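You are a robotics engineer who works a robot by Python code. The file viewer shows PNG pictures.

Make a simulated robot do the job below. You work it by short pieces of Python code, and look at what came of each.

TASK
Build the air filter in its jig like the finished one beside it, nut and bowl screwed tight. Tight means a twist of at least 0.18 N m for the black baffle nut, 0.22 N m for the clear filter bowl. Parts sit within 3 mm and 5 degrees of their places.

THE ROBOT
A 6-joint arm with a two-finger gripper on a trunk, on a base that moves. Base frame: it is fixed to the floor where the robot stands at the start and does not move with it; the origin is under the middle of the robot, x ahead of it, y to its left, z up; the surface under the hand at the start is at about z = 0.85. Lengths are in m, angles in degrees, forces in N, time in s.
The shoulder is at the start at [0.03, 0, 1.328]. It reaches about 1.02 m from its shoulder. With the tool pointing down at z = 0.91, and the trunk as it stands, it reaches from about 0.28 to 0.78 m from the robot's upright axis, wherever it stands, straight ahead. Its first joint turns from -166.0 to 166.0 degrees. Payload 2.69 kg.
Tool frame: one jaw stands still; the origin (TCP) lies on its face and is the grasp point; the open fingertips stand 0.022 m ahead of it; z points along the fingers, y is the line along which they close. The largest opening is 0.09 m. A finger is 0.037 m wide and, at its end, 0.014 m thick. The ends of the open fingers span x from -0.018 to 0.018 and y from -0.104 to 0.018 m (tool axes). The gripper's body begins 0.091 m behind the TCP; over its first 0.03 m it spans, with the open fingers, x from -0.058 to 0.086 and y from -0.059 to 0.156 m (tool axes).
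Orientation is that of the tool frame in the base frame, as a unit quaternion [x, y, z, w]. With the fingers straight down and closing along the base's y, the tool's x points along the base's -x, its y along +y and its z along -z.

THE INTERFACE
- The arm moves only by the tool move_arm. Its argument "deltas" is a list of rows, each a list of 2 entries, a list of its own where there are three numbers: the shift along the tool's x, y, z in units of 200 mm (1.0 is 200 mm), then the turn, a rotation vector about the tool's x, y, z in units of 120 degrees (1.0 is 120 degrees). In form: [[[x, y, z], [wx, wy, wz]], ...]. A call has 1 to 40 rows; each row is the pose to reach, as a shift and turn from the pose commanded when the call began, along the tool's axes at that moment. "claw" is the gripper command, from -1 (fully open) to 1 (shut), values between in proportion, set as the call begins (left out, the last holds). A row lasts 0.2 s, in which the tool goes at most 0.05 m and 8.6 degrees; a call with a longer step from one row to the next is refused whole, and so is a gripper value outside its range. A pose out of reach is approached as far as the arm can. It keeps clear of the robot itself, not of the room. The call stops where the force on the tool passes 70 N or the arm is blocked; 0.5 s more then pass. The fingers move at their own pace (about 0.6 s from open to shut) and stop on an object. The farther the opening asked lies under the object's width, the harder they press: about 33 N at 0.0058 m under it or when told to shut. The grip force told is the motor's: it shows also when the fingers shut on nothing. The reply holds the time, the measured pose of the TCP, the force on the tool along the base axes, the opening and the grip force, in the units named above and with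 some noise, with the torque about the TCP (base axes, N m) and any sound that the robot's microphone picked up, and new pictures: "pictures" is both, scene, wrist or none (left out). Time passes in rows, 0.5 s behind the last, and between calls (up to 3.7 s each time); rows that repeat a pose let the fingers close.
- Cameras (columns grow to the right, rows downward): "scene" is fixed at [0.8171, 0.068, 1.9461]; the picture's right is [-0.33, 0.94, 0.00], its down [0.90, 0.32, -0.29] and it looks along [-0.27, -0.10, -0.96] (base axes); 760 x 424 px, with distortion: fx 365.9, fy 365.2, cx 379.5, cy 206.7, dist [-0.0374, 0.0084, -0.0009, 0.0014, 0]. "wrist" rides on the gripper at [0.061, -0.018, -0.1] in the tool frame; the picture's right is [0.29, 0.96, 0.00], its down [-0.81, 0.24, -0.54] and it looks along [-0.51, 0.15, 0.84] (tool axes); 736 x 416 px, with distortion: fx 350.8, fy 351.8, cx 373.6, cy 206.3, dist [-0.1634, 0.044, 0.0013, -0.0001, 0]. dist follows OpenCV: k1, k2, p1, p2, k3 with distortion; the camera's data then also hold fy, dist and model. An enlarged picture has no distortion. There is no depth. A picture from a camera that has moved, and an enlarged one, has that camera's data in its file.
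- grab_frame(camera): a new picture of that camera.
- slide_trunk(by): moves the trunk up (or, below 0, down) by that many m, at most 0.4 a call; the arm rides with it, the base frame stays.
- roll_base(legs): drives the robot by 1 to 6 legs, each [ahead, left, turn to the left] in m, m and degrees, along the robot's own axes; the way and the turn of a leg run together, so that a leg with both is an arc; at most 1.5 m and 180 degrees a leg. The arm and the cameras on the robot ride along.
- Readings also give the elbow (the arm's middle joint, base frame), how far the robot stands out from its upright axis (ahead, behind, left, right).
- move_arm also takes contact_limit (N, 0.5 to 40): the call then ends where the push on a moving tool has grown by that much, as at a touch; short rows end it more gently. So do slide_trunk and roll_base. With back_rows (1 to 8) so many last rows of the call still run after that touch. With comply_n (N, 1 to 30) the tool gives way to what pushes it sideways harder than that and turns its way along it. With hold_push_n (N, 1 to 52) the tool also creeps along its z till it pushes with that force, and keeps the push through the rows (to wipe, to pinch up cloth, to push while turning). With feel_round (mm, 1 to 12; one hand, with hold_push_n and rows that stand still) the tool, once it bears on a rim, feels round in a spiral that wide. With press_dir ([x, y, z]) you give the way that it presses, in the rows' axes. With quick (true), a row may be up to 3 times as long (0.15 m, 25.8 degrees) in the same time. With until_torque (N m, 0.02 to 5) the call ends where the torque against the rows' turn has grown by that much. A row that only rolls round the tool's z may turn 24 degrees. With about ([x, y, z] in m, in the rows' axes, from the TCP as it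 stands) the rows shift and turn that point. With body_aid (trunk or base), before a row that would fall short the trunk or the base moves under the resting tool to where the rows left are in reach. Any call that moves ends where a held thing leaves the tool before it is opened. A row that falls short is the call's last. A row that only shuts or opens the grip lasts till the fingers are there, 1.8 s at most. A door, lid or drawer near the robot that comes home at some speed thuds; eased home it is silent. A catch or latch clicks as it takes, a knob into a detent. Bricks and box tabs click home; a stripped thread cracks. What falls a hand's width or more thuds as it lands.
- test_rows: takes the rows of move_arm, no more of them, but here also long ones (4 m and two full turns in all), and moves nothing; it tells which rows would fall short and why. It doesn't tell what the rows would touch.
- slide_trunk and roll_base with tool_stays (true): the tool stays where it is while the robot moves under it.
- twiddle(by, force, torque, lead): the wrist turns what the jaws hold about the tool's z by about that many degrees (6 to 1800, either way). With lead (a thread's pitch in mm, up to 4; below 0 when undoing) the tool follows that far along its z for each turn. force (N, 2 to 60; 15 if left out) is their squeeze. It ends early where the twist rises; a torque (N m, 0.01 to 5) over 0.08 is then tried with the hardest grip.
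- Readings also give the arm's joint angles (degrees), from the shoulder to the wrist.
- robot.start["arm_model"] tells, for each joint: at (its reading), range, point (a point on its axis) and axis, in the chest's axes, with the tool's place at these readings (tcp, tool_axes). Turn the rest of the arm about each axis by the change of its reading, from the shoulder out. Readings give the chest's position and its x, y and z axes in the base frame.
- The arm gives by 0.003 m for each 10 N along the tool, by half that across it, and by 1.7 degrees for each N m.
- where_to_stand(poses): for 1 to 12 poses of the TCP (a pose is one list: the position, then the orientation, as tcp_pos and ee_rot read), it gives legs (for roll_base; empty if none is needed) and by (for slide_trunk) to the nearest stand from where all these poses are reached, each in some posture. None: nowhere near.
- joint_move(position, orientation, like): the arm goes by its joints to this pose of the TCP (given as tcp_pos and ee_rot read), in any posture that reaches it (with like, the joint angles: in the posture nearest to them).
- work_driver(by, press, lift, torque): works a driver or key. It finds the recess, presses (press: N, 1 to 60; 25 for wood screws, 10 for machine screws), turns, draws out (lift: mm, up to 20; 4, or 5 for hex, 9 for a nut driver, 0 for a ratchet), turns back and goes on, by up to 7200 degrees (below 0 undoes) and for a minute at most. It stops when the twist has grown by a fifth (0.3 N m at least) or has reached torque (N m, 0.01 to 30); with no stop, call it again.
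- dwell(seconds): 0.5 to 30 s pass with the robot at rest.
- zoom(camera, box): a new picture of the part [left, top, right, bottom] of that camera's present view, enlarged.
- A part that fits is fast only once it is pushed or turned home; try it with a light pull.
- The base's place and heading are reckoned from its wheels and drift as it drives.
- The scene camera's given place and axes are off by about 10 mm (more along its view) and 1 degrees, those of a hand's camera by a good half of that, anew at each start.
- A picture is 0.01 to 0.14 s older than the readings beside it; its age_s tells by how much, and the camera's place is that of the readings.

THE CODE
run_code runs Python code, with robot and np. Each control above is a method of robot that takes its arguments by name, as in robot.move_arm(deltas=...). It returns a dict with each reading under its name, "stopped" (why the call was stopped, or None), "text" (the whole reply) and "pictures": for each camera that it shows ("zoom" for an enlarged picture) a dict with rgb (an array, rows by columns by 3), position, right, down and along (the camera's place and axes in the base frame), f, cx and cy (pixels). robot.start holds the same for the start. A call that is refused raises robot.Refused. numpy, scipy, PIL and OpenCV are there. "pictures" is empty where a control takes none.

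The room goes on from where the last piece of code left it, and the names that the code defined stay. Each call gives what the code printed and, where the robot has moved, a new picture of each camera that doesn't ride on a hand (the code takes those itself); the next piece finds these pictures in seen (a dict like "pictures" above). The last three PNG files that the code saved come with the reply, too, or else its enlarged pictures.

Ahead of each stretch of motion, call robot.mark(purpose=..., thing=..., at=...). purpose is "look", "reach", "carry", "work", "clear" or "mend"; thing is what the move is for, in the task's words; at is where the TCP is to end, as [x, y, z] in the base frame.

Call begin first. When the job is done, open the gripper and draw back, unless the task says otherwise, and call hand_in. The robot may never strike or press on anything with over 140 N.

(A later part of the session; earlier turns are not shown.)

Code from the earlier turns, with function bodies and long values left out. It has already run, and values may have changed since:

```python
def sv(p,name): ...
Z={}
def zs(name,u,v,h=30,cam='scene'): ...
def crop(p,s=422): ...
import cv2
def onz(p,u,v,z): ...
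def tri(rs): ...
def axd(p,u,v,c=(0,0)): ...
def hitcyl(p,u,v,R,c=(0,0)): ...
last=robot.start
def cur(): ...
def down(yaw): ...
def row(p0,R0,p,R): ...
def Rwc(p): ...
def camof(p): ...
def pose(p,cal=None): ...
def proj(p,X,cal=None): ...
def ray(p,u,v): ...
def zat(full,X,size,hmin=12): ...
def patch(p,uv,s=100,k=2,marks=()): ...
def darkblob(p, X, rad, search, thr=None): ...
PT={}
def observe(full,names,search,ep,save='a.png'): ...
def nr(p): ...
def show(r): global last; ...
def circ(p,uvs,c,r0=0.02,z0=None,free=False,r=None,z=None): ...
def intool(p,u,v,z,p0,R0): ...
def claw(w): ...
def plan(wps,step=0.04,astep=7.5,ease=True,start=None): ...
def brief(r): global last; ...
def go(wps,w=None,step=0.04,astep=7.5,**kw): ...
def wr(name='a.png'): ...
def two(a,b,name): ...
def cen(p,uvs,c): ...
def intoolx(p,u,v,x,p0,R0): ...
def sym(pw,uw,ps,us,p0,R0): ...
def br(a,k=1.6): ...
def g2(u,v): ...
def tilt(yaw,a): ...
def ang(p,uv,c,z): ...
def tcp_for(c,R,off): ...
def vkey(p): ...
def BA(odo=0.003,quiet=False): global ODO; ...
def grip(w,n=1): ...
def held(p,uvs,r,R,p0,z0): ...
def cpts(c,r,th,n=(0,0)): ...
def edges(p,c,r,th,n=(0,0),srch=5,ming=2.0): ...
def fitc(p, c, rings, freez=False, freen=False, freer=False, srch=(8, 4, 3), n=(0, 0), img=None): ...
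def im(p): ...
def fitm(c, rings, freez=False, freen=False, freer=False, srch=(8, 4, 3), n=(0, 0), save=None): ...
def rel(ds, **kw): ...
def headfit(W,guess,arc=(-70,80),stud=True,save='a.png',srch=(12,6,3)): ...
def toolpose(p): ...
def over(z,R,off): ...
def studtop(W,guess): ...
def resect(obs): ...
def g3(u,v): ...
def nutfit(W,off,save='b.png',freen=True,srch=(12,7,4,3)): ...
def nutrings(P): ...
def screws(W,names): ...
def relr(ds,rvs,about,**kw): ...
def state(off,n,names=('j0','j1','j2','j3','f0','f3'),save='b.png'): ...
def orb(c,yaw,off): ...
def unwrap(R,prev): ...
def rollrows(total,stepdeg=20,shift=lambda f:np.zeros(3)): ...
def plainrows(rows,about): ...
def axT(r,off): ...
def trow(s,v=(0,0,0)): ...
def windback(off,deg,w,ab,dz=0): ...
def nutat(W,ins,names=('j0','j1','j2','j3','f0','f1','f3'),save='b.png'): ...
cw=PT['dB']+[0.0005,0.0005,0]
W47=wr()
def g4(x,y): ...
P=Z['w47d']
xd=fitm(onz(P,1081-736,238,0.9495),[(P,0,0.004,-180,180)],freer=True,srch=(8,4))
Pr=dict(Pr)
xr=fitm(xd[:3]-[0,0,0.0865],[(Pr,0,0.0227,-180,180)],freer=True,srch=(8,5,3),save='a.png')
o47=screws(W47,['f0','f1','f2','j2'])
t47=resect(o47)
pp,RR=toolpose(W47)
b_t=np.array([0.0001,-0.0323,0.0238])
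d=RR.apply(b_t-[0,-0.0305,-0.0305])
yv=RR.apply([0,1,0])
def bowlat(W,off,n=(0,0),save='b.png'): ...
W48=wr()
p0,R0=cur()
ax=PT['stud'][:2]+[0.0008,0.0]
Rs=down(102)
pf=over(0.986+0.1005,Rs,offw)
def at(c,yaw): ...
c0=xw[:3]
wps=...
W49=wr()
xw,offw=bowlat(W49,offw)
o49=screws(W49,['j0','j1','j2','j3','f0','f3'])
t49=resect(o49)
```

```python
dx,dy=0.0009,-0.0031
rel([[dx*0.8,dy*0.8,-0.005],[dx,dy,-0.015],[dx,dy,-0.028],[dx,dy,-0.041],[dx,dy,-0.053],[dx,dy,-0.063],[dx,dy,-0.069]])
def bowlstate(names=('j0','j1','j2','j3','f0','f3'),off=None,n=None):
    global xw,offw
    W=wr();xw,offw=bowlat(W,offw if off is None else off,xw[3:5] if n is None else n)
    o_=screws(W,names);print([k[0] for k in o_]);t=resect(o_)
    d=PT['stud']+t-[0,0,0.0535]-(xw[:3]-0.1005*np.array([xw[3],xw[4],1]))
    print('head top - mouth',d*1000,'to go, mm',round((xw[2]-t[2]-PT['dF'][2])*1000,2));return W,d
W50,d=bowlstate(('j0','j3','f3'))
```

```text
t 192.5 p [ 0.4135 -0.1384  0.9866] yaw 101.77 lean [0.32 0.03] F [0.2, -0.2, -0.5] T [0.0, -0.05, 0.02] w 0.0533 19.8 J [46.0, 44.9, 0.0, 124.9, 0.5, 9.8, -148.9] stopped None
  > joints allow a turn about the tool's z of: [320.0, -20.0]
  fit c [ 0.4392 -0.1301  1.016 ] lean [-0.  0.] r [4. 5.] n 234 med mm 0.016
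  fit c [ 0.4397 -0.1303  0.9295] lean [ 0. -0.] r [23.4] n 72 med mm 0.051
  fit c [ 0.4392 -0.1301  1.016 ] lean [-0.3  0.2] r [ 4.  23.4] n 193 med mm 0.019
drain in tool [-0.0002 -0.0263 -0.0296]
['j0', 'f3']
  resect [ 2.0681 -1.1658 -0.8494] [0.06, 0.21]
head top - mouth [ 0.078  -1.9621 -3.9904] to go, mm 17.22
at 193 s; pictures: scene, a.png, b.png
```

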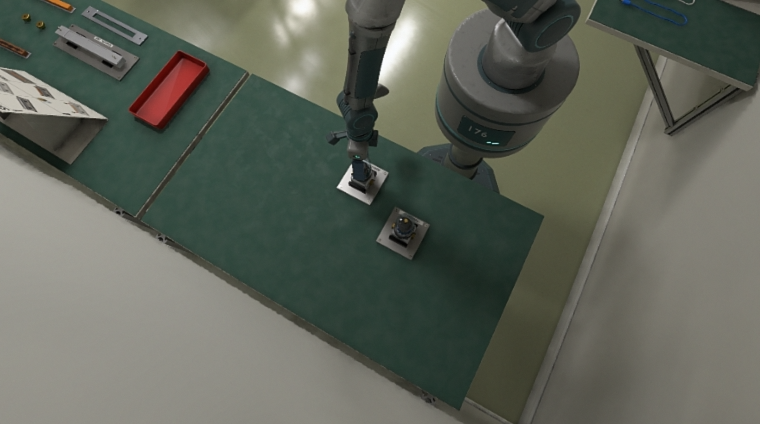

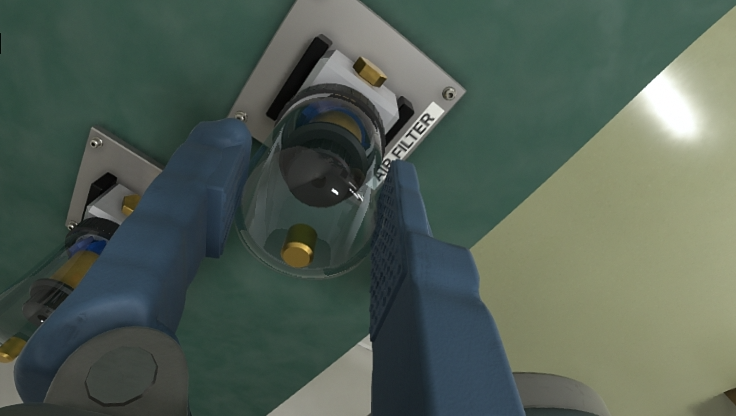

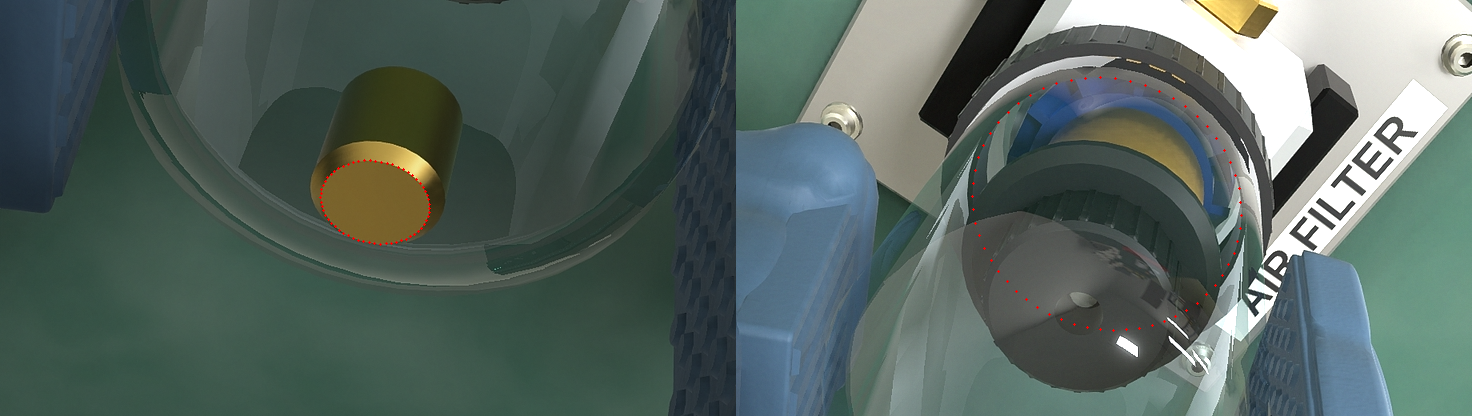

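```python
dx,dy=0.0001,-0.0019
rel([[dx,dy,-0.0015],[dx,dy,-0.004],[dx,dy,-0.007],[dx,dy,-0.010],[dx,dy,-0.013],[dx,dy,-0.016]],contact_limit=4)
W51,d=bowlstate(('j0','j3','f3'))
```

```text
t 194.2 p [ 0.4139 -0.14    0.9751] yaw 101.77 lean [ 0.36 -0.29] F [2.1, -0.5, -1.7] T [-0.04, 0.02, -0.07] w 0.0533 20.3 J [46.2, 46.4, 0.0, 124.3, 0.4, 8.8, -148.9] stopped stopped in row 6: the force on the tool changed by as much as was asked; the commanded pose now lies on the row's line, as far along as the tool got
  > joints allow a turn about the tool's z of: [320.0, -20.0]
  > stopped in row 6: the force on the tool changed by as much as was asked; the commanded pose now lies on the row's line, as far along as the tool got
  fit c [ 0.439  -0.1342  1.0055] lean [-0.  0.] r [4. 5.] n 235 med mm 0.03
  fit c [ 0.4391 -0.136   0.919 ] lean [-0. -0.] r [23.4] n 66 med mm 0.134
  fit c [ 0.439  -0.1344  1.0058] lean [-0.   1.2] r [ 4.  23.4] n 174 med mm 0.028
drain in tool [ 0.0006 -0.0264 -0.0298]
['j0', 'f3']
  resect [ 1.0816 -2.7031 -1.4818] [0.03, 0.1]
head top - mouth [-0.2445  2.6072  5.6146] to go, mm 7.62
at 194 s; pictures: scene, a.png, b.png
```

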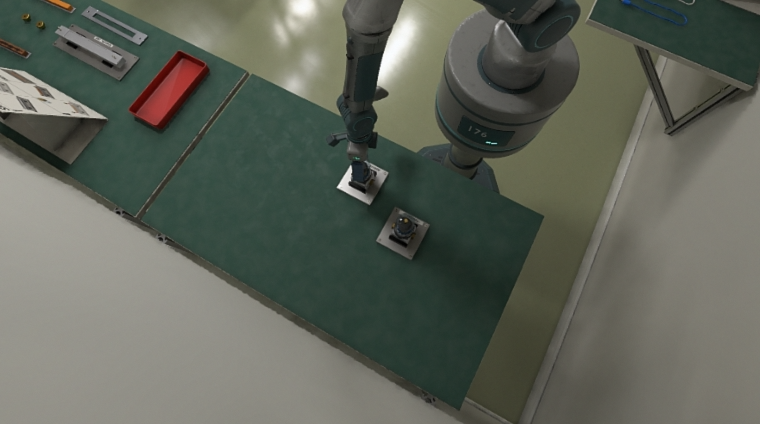

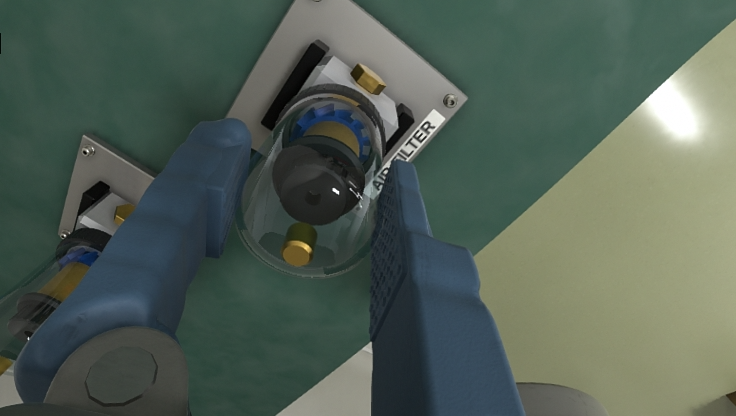

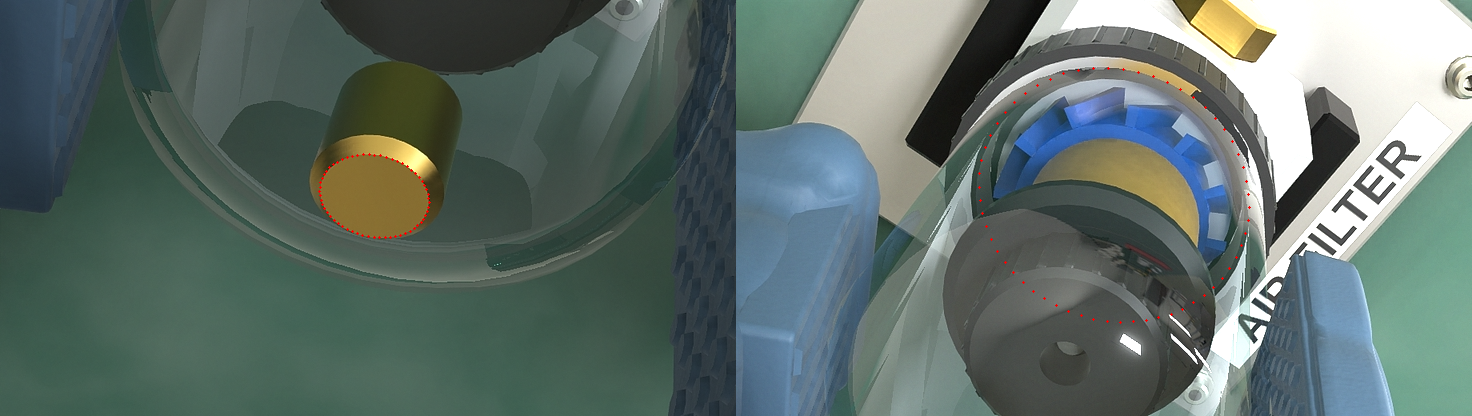

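```python
abw=[0.0004,-0.0265,0.0]
rows=rollrows(300,8.2)
t=robot.test_rows(deltas=plainrows(rows,abw))['text'];print(t);assert 'every row' in t
robot.mark(purpose='work',thing='clear filter bowl',at=list(over(1.003,down(162),offw)))
r=brief(robot.move_arm(deltas=rows,about=abw,hold_push_n=3,until_torque=0.3));print('axial',axT(r,abw))
def bowl2(togo,names,save='b.png'):
    W=wr();o_=screws(W,names);print([k[0] for k in o_]);t=resect(o_);pp,RR=toolpose(W)
    A=(PT['stud']+t)[:2];g=np.r_[A,PT['dF'][2]+t[2]+togo];Pd=zat(W,g,0.03)
    a=np.asarray(Pd['rgb']).astype(int);gimg=cv2.GaussianBlur((a[...,0]-a[...,2]).astype(np.float32),(0,0),1)
    th=np.linspace(0,2*np.pi,60,endpoint=False);u0=proj(Pd,g)
    # score the face's rim over a grid of centres
    G=np.sqrt(sum(cv2.Sobel(cv2.GaussianBlur(a[...,c].astype(np.float32),(0,0),1.2),-1,i,1-i)**2 for c in range(3) for i in(0,1)))
    K=np.zeros((161,161),np.float32);cv2.polylines(K,[np.round(proj(Pd,cpts(g,0.004,th))-u0+80).astype(np.int32)],True,1)
    K2=np.zeros((161,161),np.float32);cv2.fillPoly(K2,[np.round(proj(Pd,cpts(g,0.0035,th))-u0+80).astype(np.int32)],1)
    Gs=np.sqrt(G);R_=cv2.filter2D(Gs,-1,K/K.sum())-cv2.filter2D(Gs,-1,K2/K2.sum());R_[gimg<25]=-1e9
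    y,x=np.unravel_index(R_.argmax(),R_.shape)
    x=fitm(onz(Pd,x,y,g[2]),[(Pd,0,0.004,-180,180)],srch=(3,2),freez=True)
    q_,e=axd(Pd,*proj(Pd,x[:3]),A)
    Pr=zat(W,g-[0,0,0.09],0.08);two(Pd,Pr,save)
    off=RR.inv().apply(q_-pp)
    print('to go by axis',round((q_[2]-t[2]-PT['dF'][2])*1000,2),'by size',round((x[2]-t[2]-PT['dF'][2])*1000,2),'side',round(e*1000,2),'drain in tool',off)
    return W,off,q_[2]-t[2]-PT['dF'][2]
W52,off,togo=bowl2(0.006,('j0','j2','j3'))
```

```text
every row is in reach
t 202.2 p [ 0.4313 -0.1588  0.9734] yaw 161.83 lean [ 0.45 -0.07] F [6.5, 4.0, 4.9] T [0.01, 0.07, -0.07] w 0.0533 19.8 J [46.4, 47.9, 0.0, 119.5, 1.7, 12.1, 149.6] stopped None
  > joints allow a turn about the tool's z of: [20.0, -320.0]
axial 0.05827168242894981
['j2', 'j3']
  resect [ 2.1908 -1.2051 -0.5551] [0.11, 0.11]
  fit c [ 0.4398 -0.1323  1.004 ] lean [-0.  0.] r [4.] n 117 med mm 0.009
to go by axis 5.19 by size 4.88 side 0.08 drain in tool [ 0.0002 -0.0264 -0.0291]
at 202 s; pictures: scene, a.png, b.png
```

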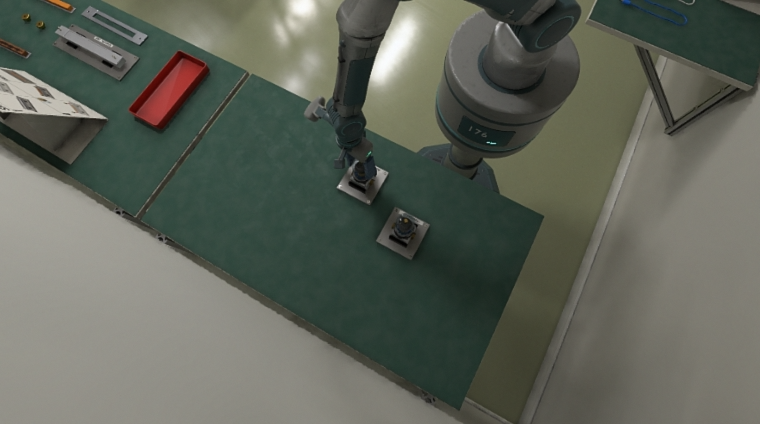

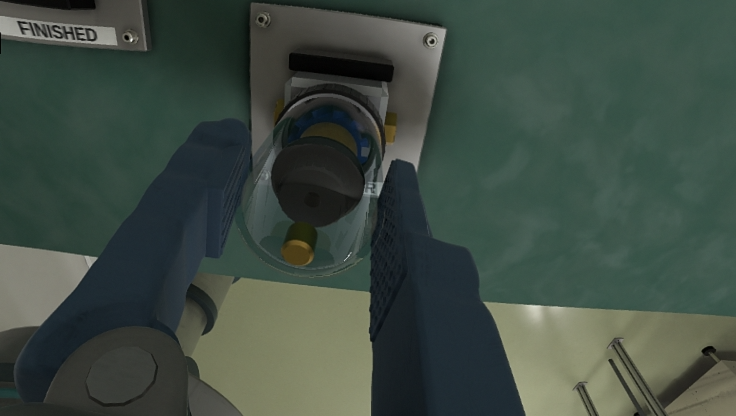

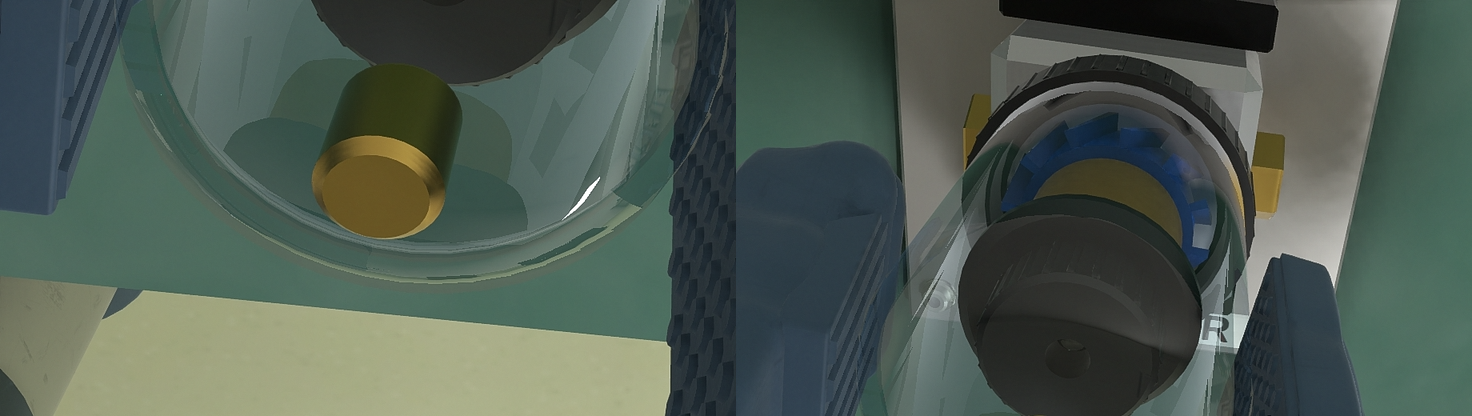

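```python
abo=[0.0003,-0.0315,0.0]
def bowlback(deg,names):
    global off,togo
    Ft=cur()[1].inv().apply(last['force'])
    windback([off[0]+Ft[0]*0.00015,off[1]+Ft[1]*0.00015],deg,0.066,abo,dz=Ft[2]*0.0003)
    W,off,togo=bowl2(togo,names)
    s=off-[0.0,-0.0268,-0.0297];print(s)
    assert abs(s[0])<0.003 and -0.008<s[1]<-0.002 and abs(s[2])<0.004
    s[0]*=0.3
    brief(robot.move_arm(deltas=[trow(s*[1,0.8,1]),trow(s),trow(s)],claw=claw(0.0505)))
    W,off,togo=bowl2(togo,names)
    assert np.linalg.norm(last['force'])<9
bowlback(300,('j0','j3','f3'))
abw=[float(off[0]),-0.0265,0.0]
r=brief(robot.move_arm(deltas=rollrows(300,8.2),about=abw,hold_push_n=2,until_torque=0.3));print('axial',axT(r,abw))
W53,off,togo=bowl2(togo-0.002,('j0','j2','j3'))
```

```text
t 211.5 p [ 0.4072 -0.1387  0.9743] yaw 102.18 lean [0. 0.] F [0.8, 0.9, -0.1] T [0.0, -0.01, 0.0] w 0.0657 0.1 J [46.8, 46.6, 0.0, 124.7, 0.4, 8.5, -149.8] stopped None
  > joints allow a turn about the tool's z of: [320.0, -20.0]
['j0', 'f3']
  resect [ 0.2335 -1.7705 -1.3293] [0.1, 0.34]
  fit c [ 0.438  -0.1329  1.0032] lean [0. 0.] r [4.] n 119 med mm 0.002
to go by axis 5.02 by size 4.9 side 0.01 drain in tool [ 0.0018 -0.033  -0.0293]
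[ 0.0018 -0.0062  0.0004]
t 212.2 p [ 0.413  -0.1398  0.9721] yaw 102.34 lean [-0.16 -0.02] F [-2.1, -0.1, 1.6] T [-0.07, -0.11, 0.0] w 0.0542 21.6 J [46.0, 46.9, 0.0, 123.9, -0.3, 9.2, -148.4] stopped None
  > joints allow a turn about the tool's z of: [320.0, -20.0]
['j0', 'f3']
  resect [ 1.1938 -2.0284 -0.6399] [0.04, 0.14]
  fit c [ 0.4391 -0.1329  1.0039] lean [0. 0.] r [4.] n 120 med mm 0.002
to go by axis 5.31 by size 4.9 side 0.12 drain in tool [ 0.0013 -0.0265 -0.0301]
t 220.2 p [ 0.4307 -0.1598  0.9708] yaw 162.39 lean [ 0.3  -0.28] F [-0.2, 3.6, 0.3] T [-0.02, -0.01, 0.12] w 0.0542 21.6 J [46.3, 48.2, 0.0, 119.5, 0.8, 11.8, 150.2] stopped None
  > joints allow a turn about the tool's z of: [20.0, -320.0]
axial 0.08187676675585459
['j2', 'j3']
  resect [ 1.2846 -0.0814 -0.8392] [0.12, 0.12]
  fit c [ 0.4387 -0.1316  1.0018] lean [-0. -0.] r [4.] n 118 med mm 0.003
to go by axis 3.33 by size 2.97 side 0.34 drain in tool [ 0.0013 -0.0266 -0.0299]
at 220 s; pictures: scene, a.png, b.png
```

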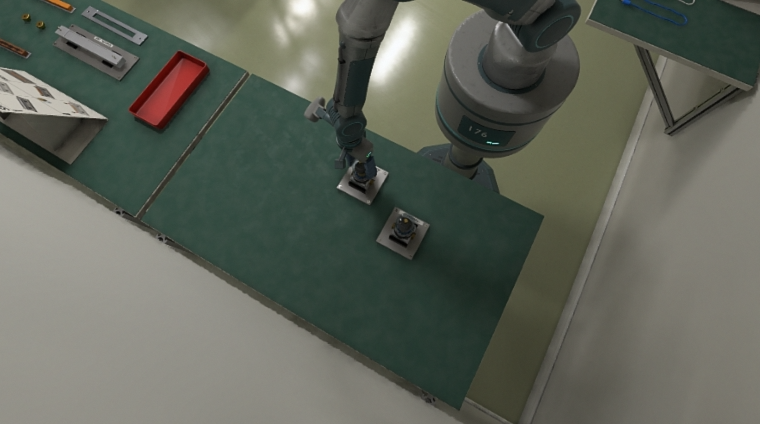

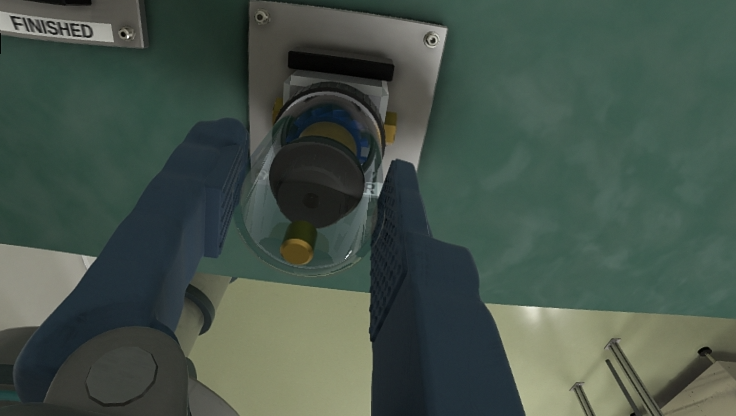

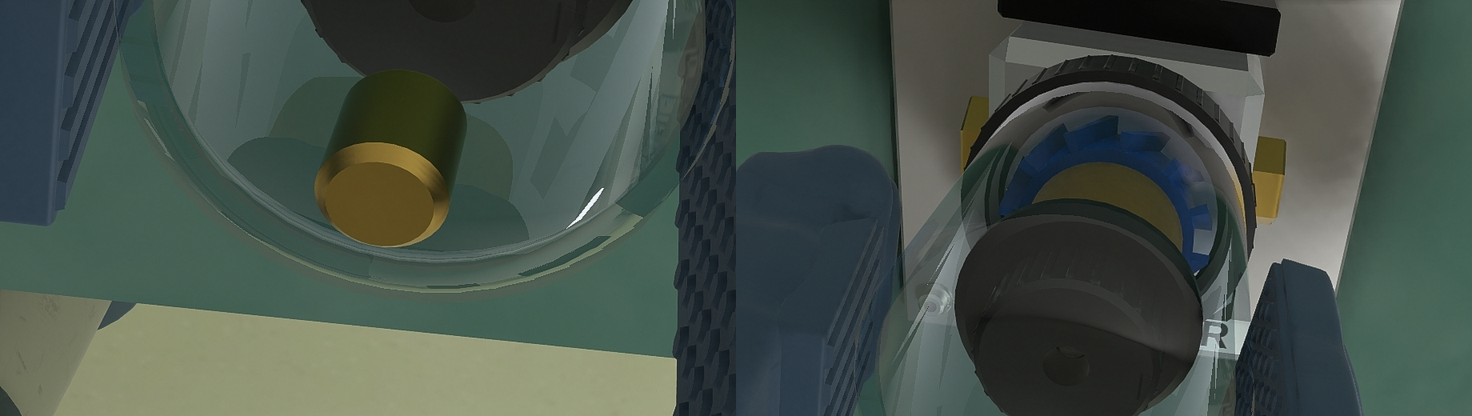

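```python
bowlback(300,('j0','j3','f3'))
abw=[float(off[0]),-0.0265,0.0]
r=brief(robot.move_arm(deltas=rollrows(300,8.2),about=abw,hold_push_n=2,until_torque=0.3));print('axial',axT(r,abw))
W54,off,togo=bowl2(togo-0.002,('j0','j2','j3'))
```

```text
t 228.7 p [ 0.4084 -0.1411  0.9716] yaw 102.18 lean [0.32 0.03] F [0.3, -0.5, 0.6] T [-0.02, 0.0, 0.0] w 0.0656 0.1 J [46.8, 47.0, 0.0, 124.5, 1.6, 8.2, -151.0] stopped None
  > joints allow a turn about the tool's z of: [320.0, -20.0]
['j0', 'f3']
  resect [ 2.0899 -1.2981 -1.2086] [0.01, 0.04]
  fit c [ 0.4398 -0.1322  1.0018] lean [0. 0.] r [4.] n 120 med mm 0.002
to go by axis 3.7 by size 3.31 side 0.05 drain in tool [ 0.0015 -0.032  -0.0303]
[ 0.0015 -0.0052 -0.0006]
t 229.4 p [ 0.414  -0.1408  0.9724] yaw 102.18 lean [ 0.25 -0.05] F [-0.3, -2.9, 1.4] T [-0.02, -0.01, -0.01] w 0.0535 18.5 J [46.2, 47.1, 0.0, 123.8, 0.6, 8.8, -149.3] stopped None
  > joints allow a turn about the tool's z of: [320.0, -20.0]
['j0', 'f3']
  resect [-0.1845 -1.1212 -1.6116] [0.11, 0.36]
  fit c [ 0.4378 -0.1322  1.0014] lean [0. 0.] r [4.] n 119 med mm 0.003
to go by axis 3.54 by size 3.35 side 0.24 drain in tool [-0.0008 -0.0264 -0.0296]
t 237.4 p [ 0.4327 -0.1586  0.9706] yaw 162.05 lean [ 0.34 -0.05] F [2.0, -0.3, 1.1] T [0.05, -0.04, 0.01] w 0.0535 18.5 J [46.2, 48.4, 0.0, 119.3, 1.2, 11.8, 150.2] stopped None
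  > joints allow a turn about the tool's z of: [20.0, -320.0]
axial 0.06312671037690408
['j2', 'j3']
  resect [ 2.3332 -1.5166 -0.5475] [0.13, 0.13]
  fit c [ 0.4397 -0.1325  1.0002] lean [-0.  0.] r [4.] n 117 med mm 0.004
to go by axis 1.61 by size 1.05 side 0.15 drain in tool [-0.0004 -0.0263 -0.0298]
at 237 s; pictures: scene, a.png, b.png
```

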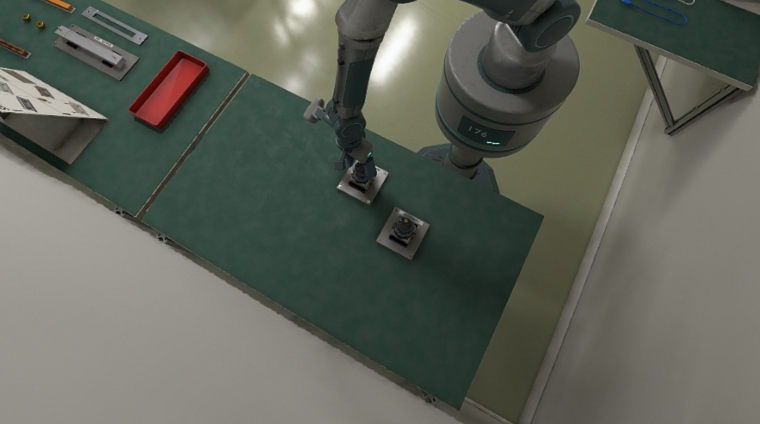

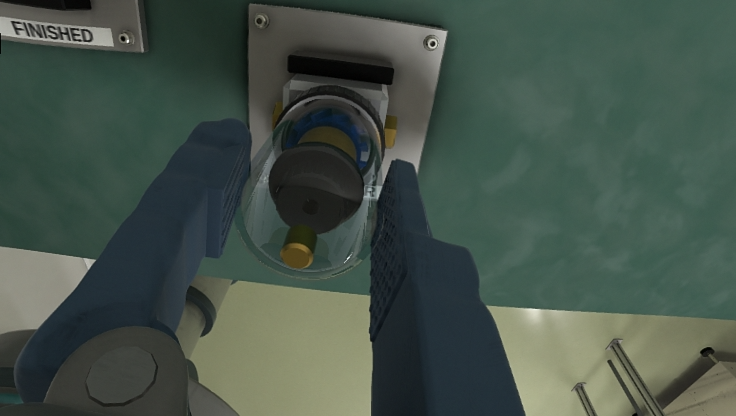

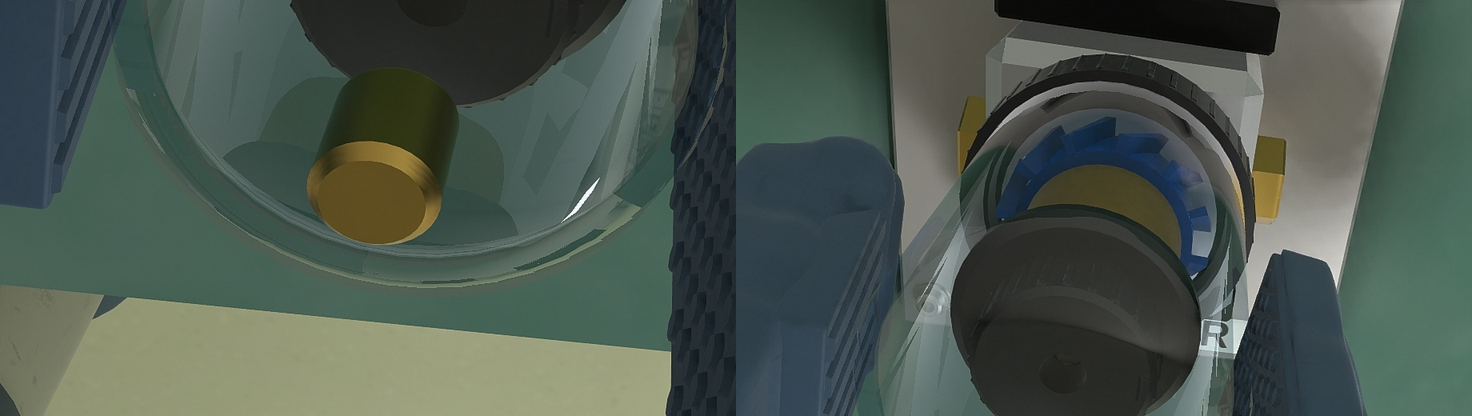

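```python
names=('j0','j3','f3')
Ft=cur()[1].inv().apply(last['force'])
windback([off[0]+Ft[0]*0.00015,off[1]+Ft[1]*0.00015],308,0.066,abo,dz=Ft[2]*0.0003)
W,off,togo=bowl2(togo,names)
s=off-[0.0,-0.0270,-0.0297];print(s)
assert abs(s[0])<0.003 and -0.008<s[1]<-0.002 and abs(s[2])<0.004
s[0]*=0.3
brief(robot.move_arm(deltas=[trow(s*[1,0.8,1]),trow(s),trow(s)],claw=claw(0.052)))
W,off,togo=bowl2(togo,names)
abw=[float(off[0]),-0.0266,0.0]
A=np.cumsum([4]+[8.2]*20+[6,4]+[3]*17);print(A[-1])
r=brief(robot.move_arm(deltas=[trow([0,0,0.002*a/360],[0,0,a]) for a in A],about=abw,until_torque=0.22));print('axial',axT(r,abw))
W55,off,togo=bowl2(0.0005,('j0','j1','j2','j3'))
```

```text
t 246.0 p [ 0.411  -0.1432  0.9712] yaw 110.2 lean [ 0.12 -0.23] F [-0.4, 0.6, 0.5] T [-0.03, -0.03, 0.0] w 0.0658 0.1 J [46.8, 47.4, 0.0, 123.6, -0.1, 8.7, -157.4] stopped None
  > joints allow a turn about the tool's z of: [330.0, -10.0]
['j0', 'f3']
  resect [ 1.2949 -1.9659 -1.393 ] [0.04, 0.12]
  fit c [ 0.4388 -0.133   0.9997] lean [0. 0.] r [4.] n 120 med mm 0.002
to go by axis 1.76 by size 1.42 side 0.18 drain in tool [ 0.0008 -0.0299 -0.0296]
[ 0.0008 -0.0029  0.0001]
t 246.7 p [ 0.4144 -0.1436  0.9706] yaw 109.95 lean [ 0.12 -0.23] F [1.0, -2.4, -0.1] T [-0.05, -0.03, -0.01] w 0.0545 12.9 J [46.3, 47.4, 0.0, 123.2, -0.4, 8.9, -156.4] stopped None
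  > joints allow a turn about the tool's z of: [330.0, -10.0]
['j0', 'f3']
  resect [ 2.0686 -1.7019  0.0144] [0.02, 0.06]
  fit c [ 0.4396 -0.1332  1.001 ] lean [ 0. -0.] r [4.] n 119 med mm 0.003
to go by axis 1.18 by size 1.37 side 0.32 drain in tool [-0.0004 -0.0267 -0.0293]
228.99999999999997
t 251.6 p [ 0.4623 -0.1202  0.9703] yaw -57.9 lean [0.11 0.2 ] F [2.0, -2.6, 1.8] T [0.0, -0.06, -0.22] w 0.0539 10.9 J [39.9, 48.3, 0.0, 120.1, 0.8, 11.4, 16.9] stopped stopped in row 23: the torque grew by the amount asked; the commanded pose is now the measured one
  > joints allow a turn about the tool's z of: [150.0, -190.0]
  > stopped in row 23: the torque grew by the amount asked; the commanded pose is now the measured one
axial -0.3069895391549732
['j0', 'j2']
  resect [ 0.6144 -1.0027 -0.693 ] [0.09, 0.09]
  fit c [ 0.4384 -0.1324  0.9995] lean [ 0. -0.] r [4.] n 120 med mm 0.001
to go by axis 0.57 by size 0.5 side 0.09 drain in tool [ 0.0013 -0.0264 -0.0295]
at 252 s; pictures: scene, a.png, b.png
```

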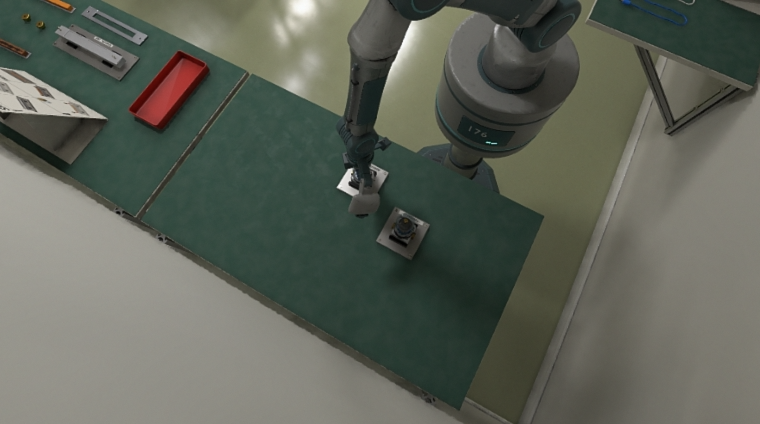

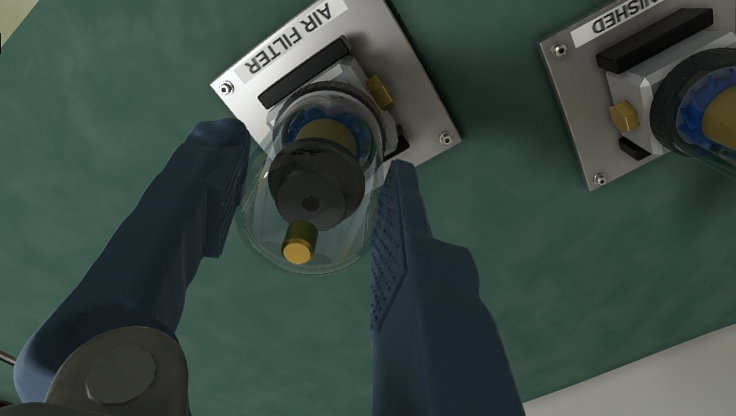

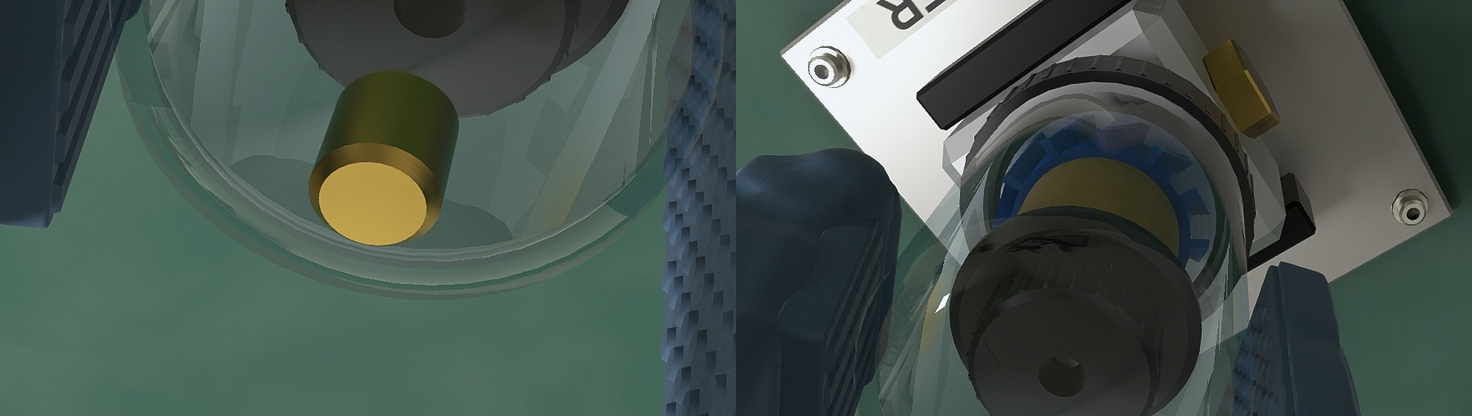

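```python
abw=[0.0012,-0.0265,0.0];tot=0
for i in range(12):
    st_=1.5 if i==0 else 0.8
    r=robot.move_arm(deltas=[trow([0,0,0],[0,0,st_])],about=abw);brief(r);tot+=st_
    T=axT(r,abw);print('== turned',round(tot,1),'axial',round(T,3))
    if T>0.32 or r['stopped']: break
W56,off,togo=bowl2(0.0005,('j0','j1','j2','j3'))
```

```text
t 252.2 p [ 0.4623 -0.1201  0.9703] yaw -58.31 lean [0.21 0.14] F [1.7, -3.2, -0.6] T [0.04, -0.01, 0.43] w 0.0539 11.3 J [39.9, 48.3, 0.0, 120.2, 0.9, 11.4, 17.0] stopped None
  > joints allow a turn about the tool's z of: [150.0, -190.0]
== turned 1.5 axial 0.334
['j0', 'j2']
  resect [ 0.6498 -1.1562 -1.1805] [0.18, 0.18]
  fit c [ 0.4384 -0.1323  0.9995] lean [-0. -0.] r [4.] n 120 med mm 0.001
to go by axis 0.84 by size 1.06 side 0.01 drain in tool [ 0.001  -0.0264 -0.0293]
at 252 s; pictures: scene, a.png, b.png
```

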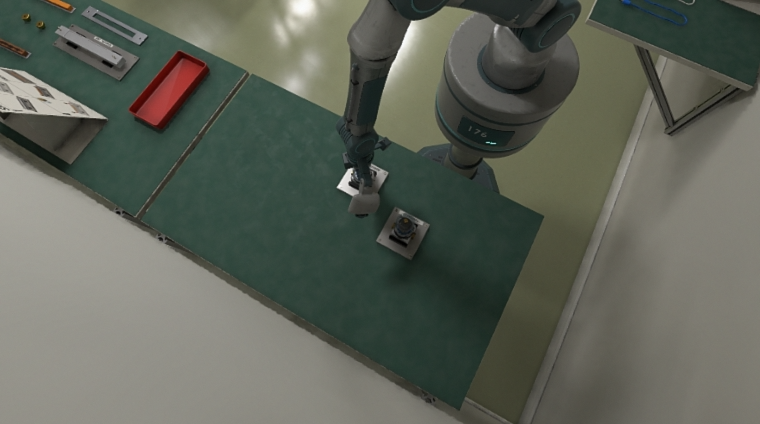

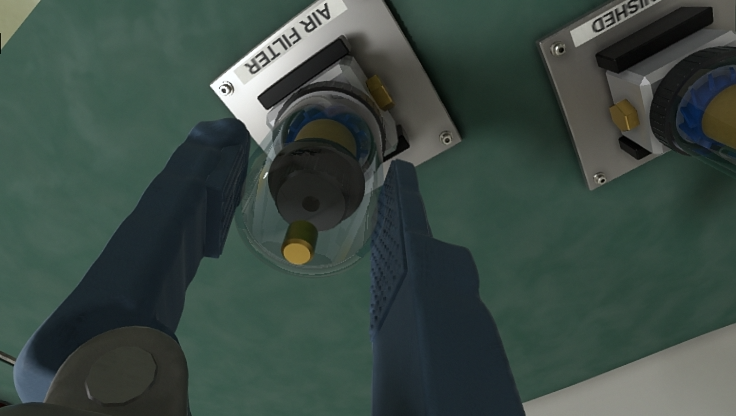

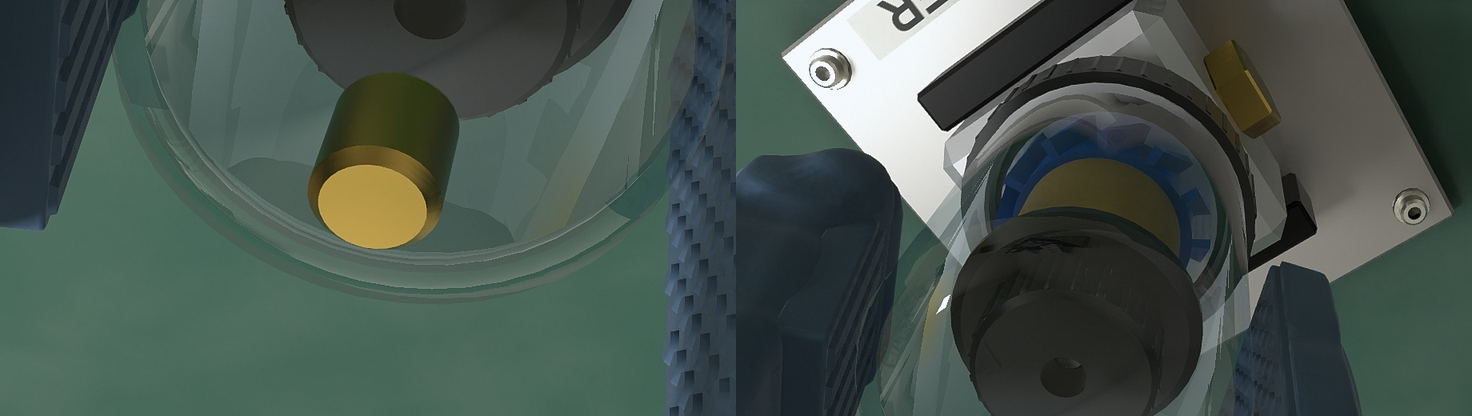

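```python
p0,R0=cur();yv=R0.apply([0,1,0]);xv=R0.apply([1,0,0])
end=yv*0.006+[-0.03,-0.075,0.16]
robot.mark(purpose='clear',thing='clear filter bowl',at=list(p0+end))
rel([np.zeros(3),yv*0.004+[0,0,0.003],yv*0.006+[0,0,0.02],yv*0.006+[0,0,0.05],yv*0.006+[-0.001,-0.003,0.085],yv*0.006+[-0.008,-0.02,0.118],yv*0.006+[-0.02,-0.05,0.145],end],w=0.09)
S=robot.grab_frame(camera='scene')['pictures']['scene']
A_=PT['stud'][:2];Pa=zat(S,np.r_[A_,0.94],0.13);Pf=zat(S,PT['dF']-[0,0,0.06],0.13);two(Pa,Pf,'a.png')
for nm,c,ks in [('built',np.r_[A_,1.0],['j0','j1','j2','j3']),('finished',PT['dF'],['f0','f1','f2','f3'])]:
    Pd=zat(S,c,0.04);x=fitm(c,[(Pd,0,0.004,-180,180)],srch=(2,1.5))
    o_=screws(S,ks);m=np.mean([onz(k[1],*k[2],0.8637) for k in o_],0)
    q_,e=axd(Pd,*proj(Pd,x[:3]),m[:2]);print(nm,len(o_),'drain z',q_[2].round(4),'side mm',round(e*1000,2))
sv(robot.zoom(camera='scene',box=[230,100,560,400])['pictures']['zoom'],'b.png')
```

```text
t 255.1 p [ 0.4348 -0.1915  1.1286] yaw -58.72 lean [0.17 0.3 ] F [0.8, 0.5, -0.5] T [0.01, 0.01, 0.0] w 0.0899 0.0 J [48.7, 30.0, 0.0, 116.7, 0.6, 33.3, 9.2] stopped None
  > joints allow a turn about the tool's z of: [160.0, -180.0]
  fit c [ 0.4376 -0.1316  1.    ] lean [-0. -0.] r [4.] n 102 med mm 0.037
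built 4 drain z 1.0004 side mm 0.16
  fit c [0.557  0.0415 0.9997] lean [-0.  0.] r [4.] n 110 med mm 0.035
finished 4 drain z 1.0002 side mm 0.18
at 255 s; pictures: scene, a.png, b.png
```

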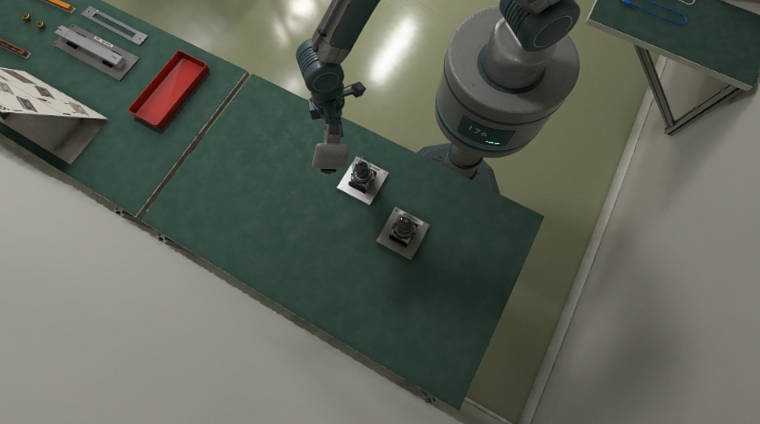

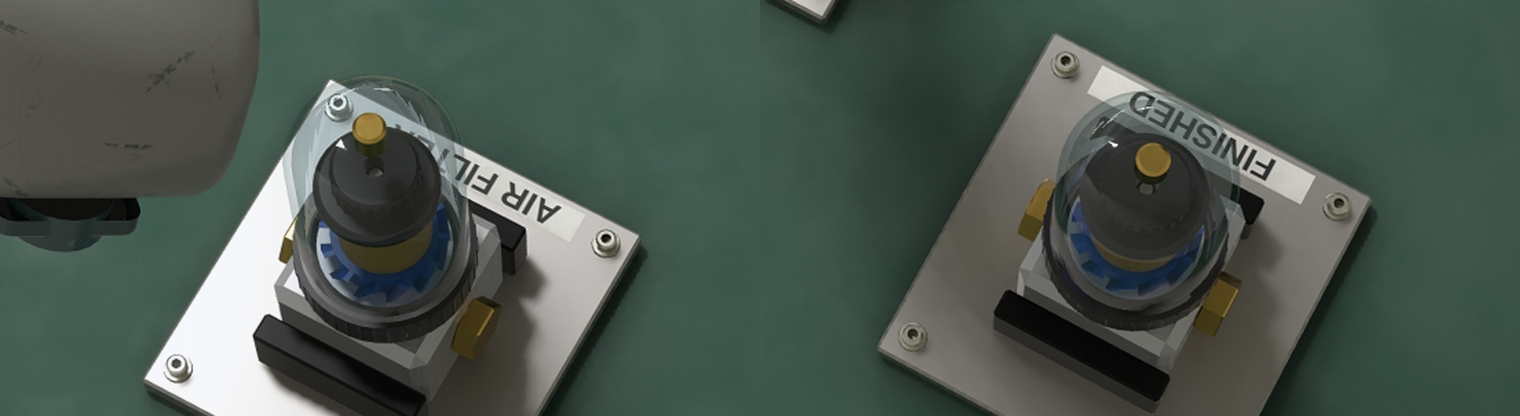

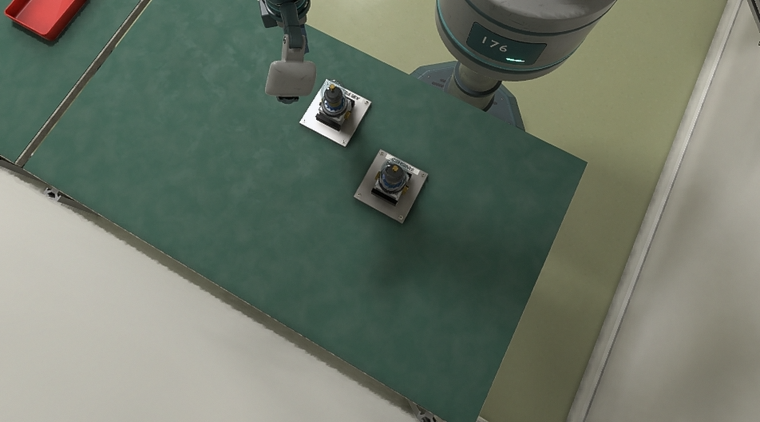

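Request:
hand_in()

```text
Handed in.
```

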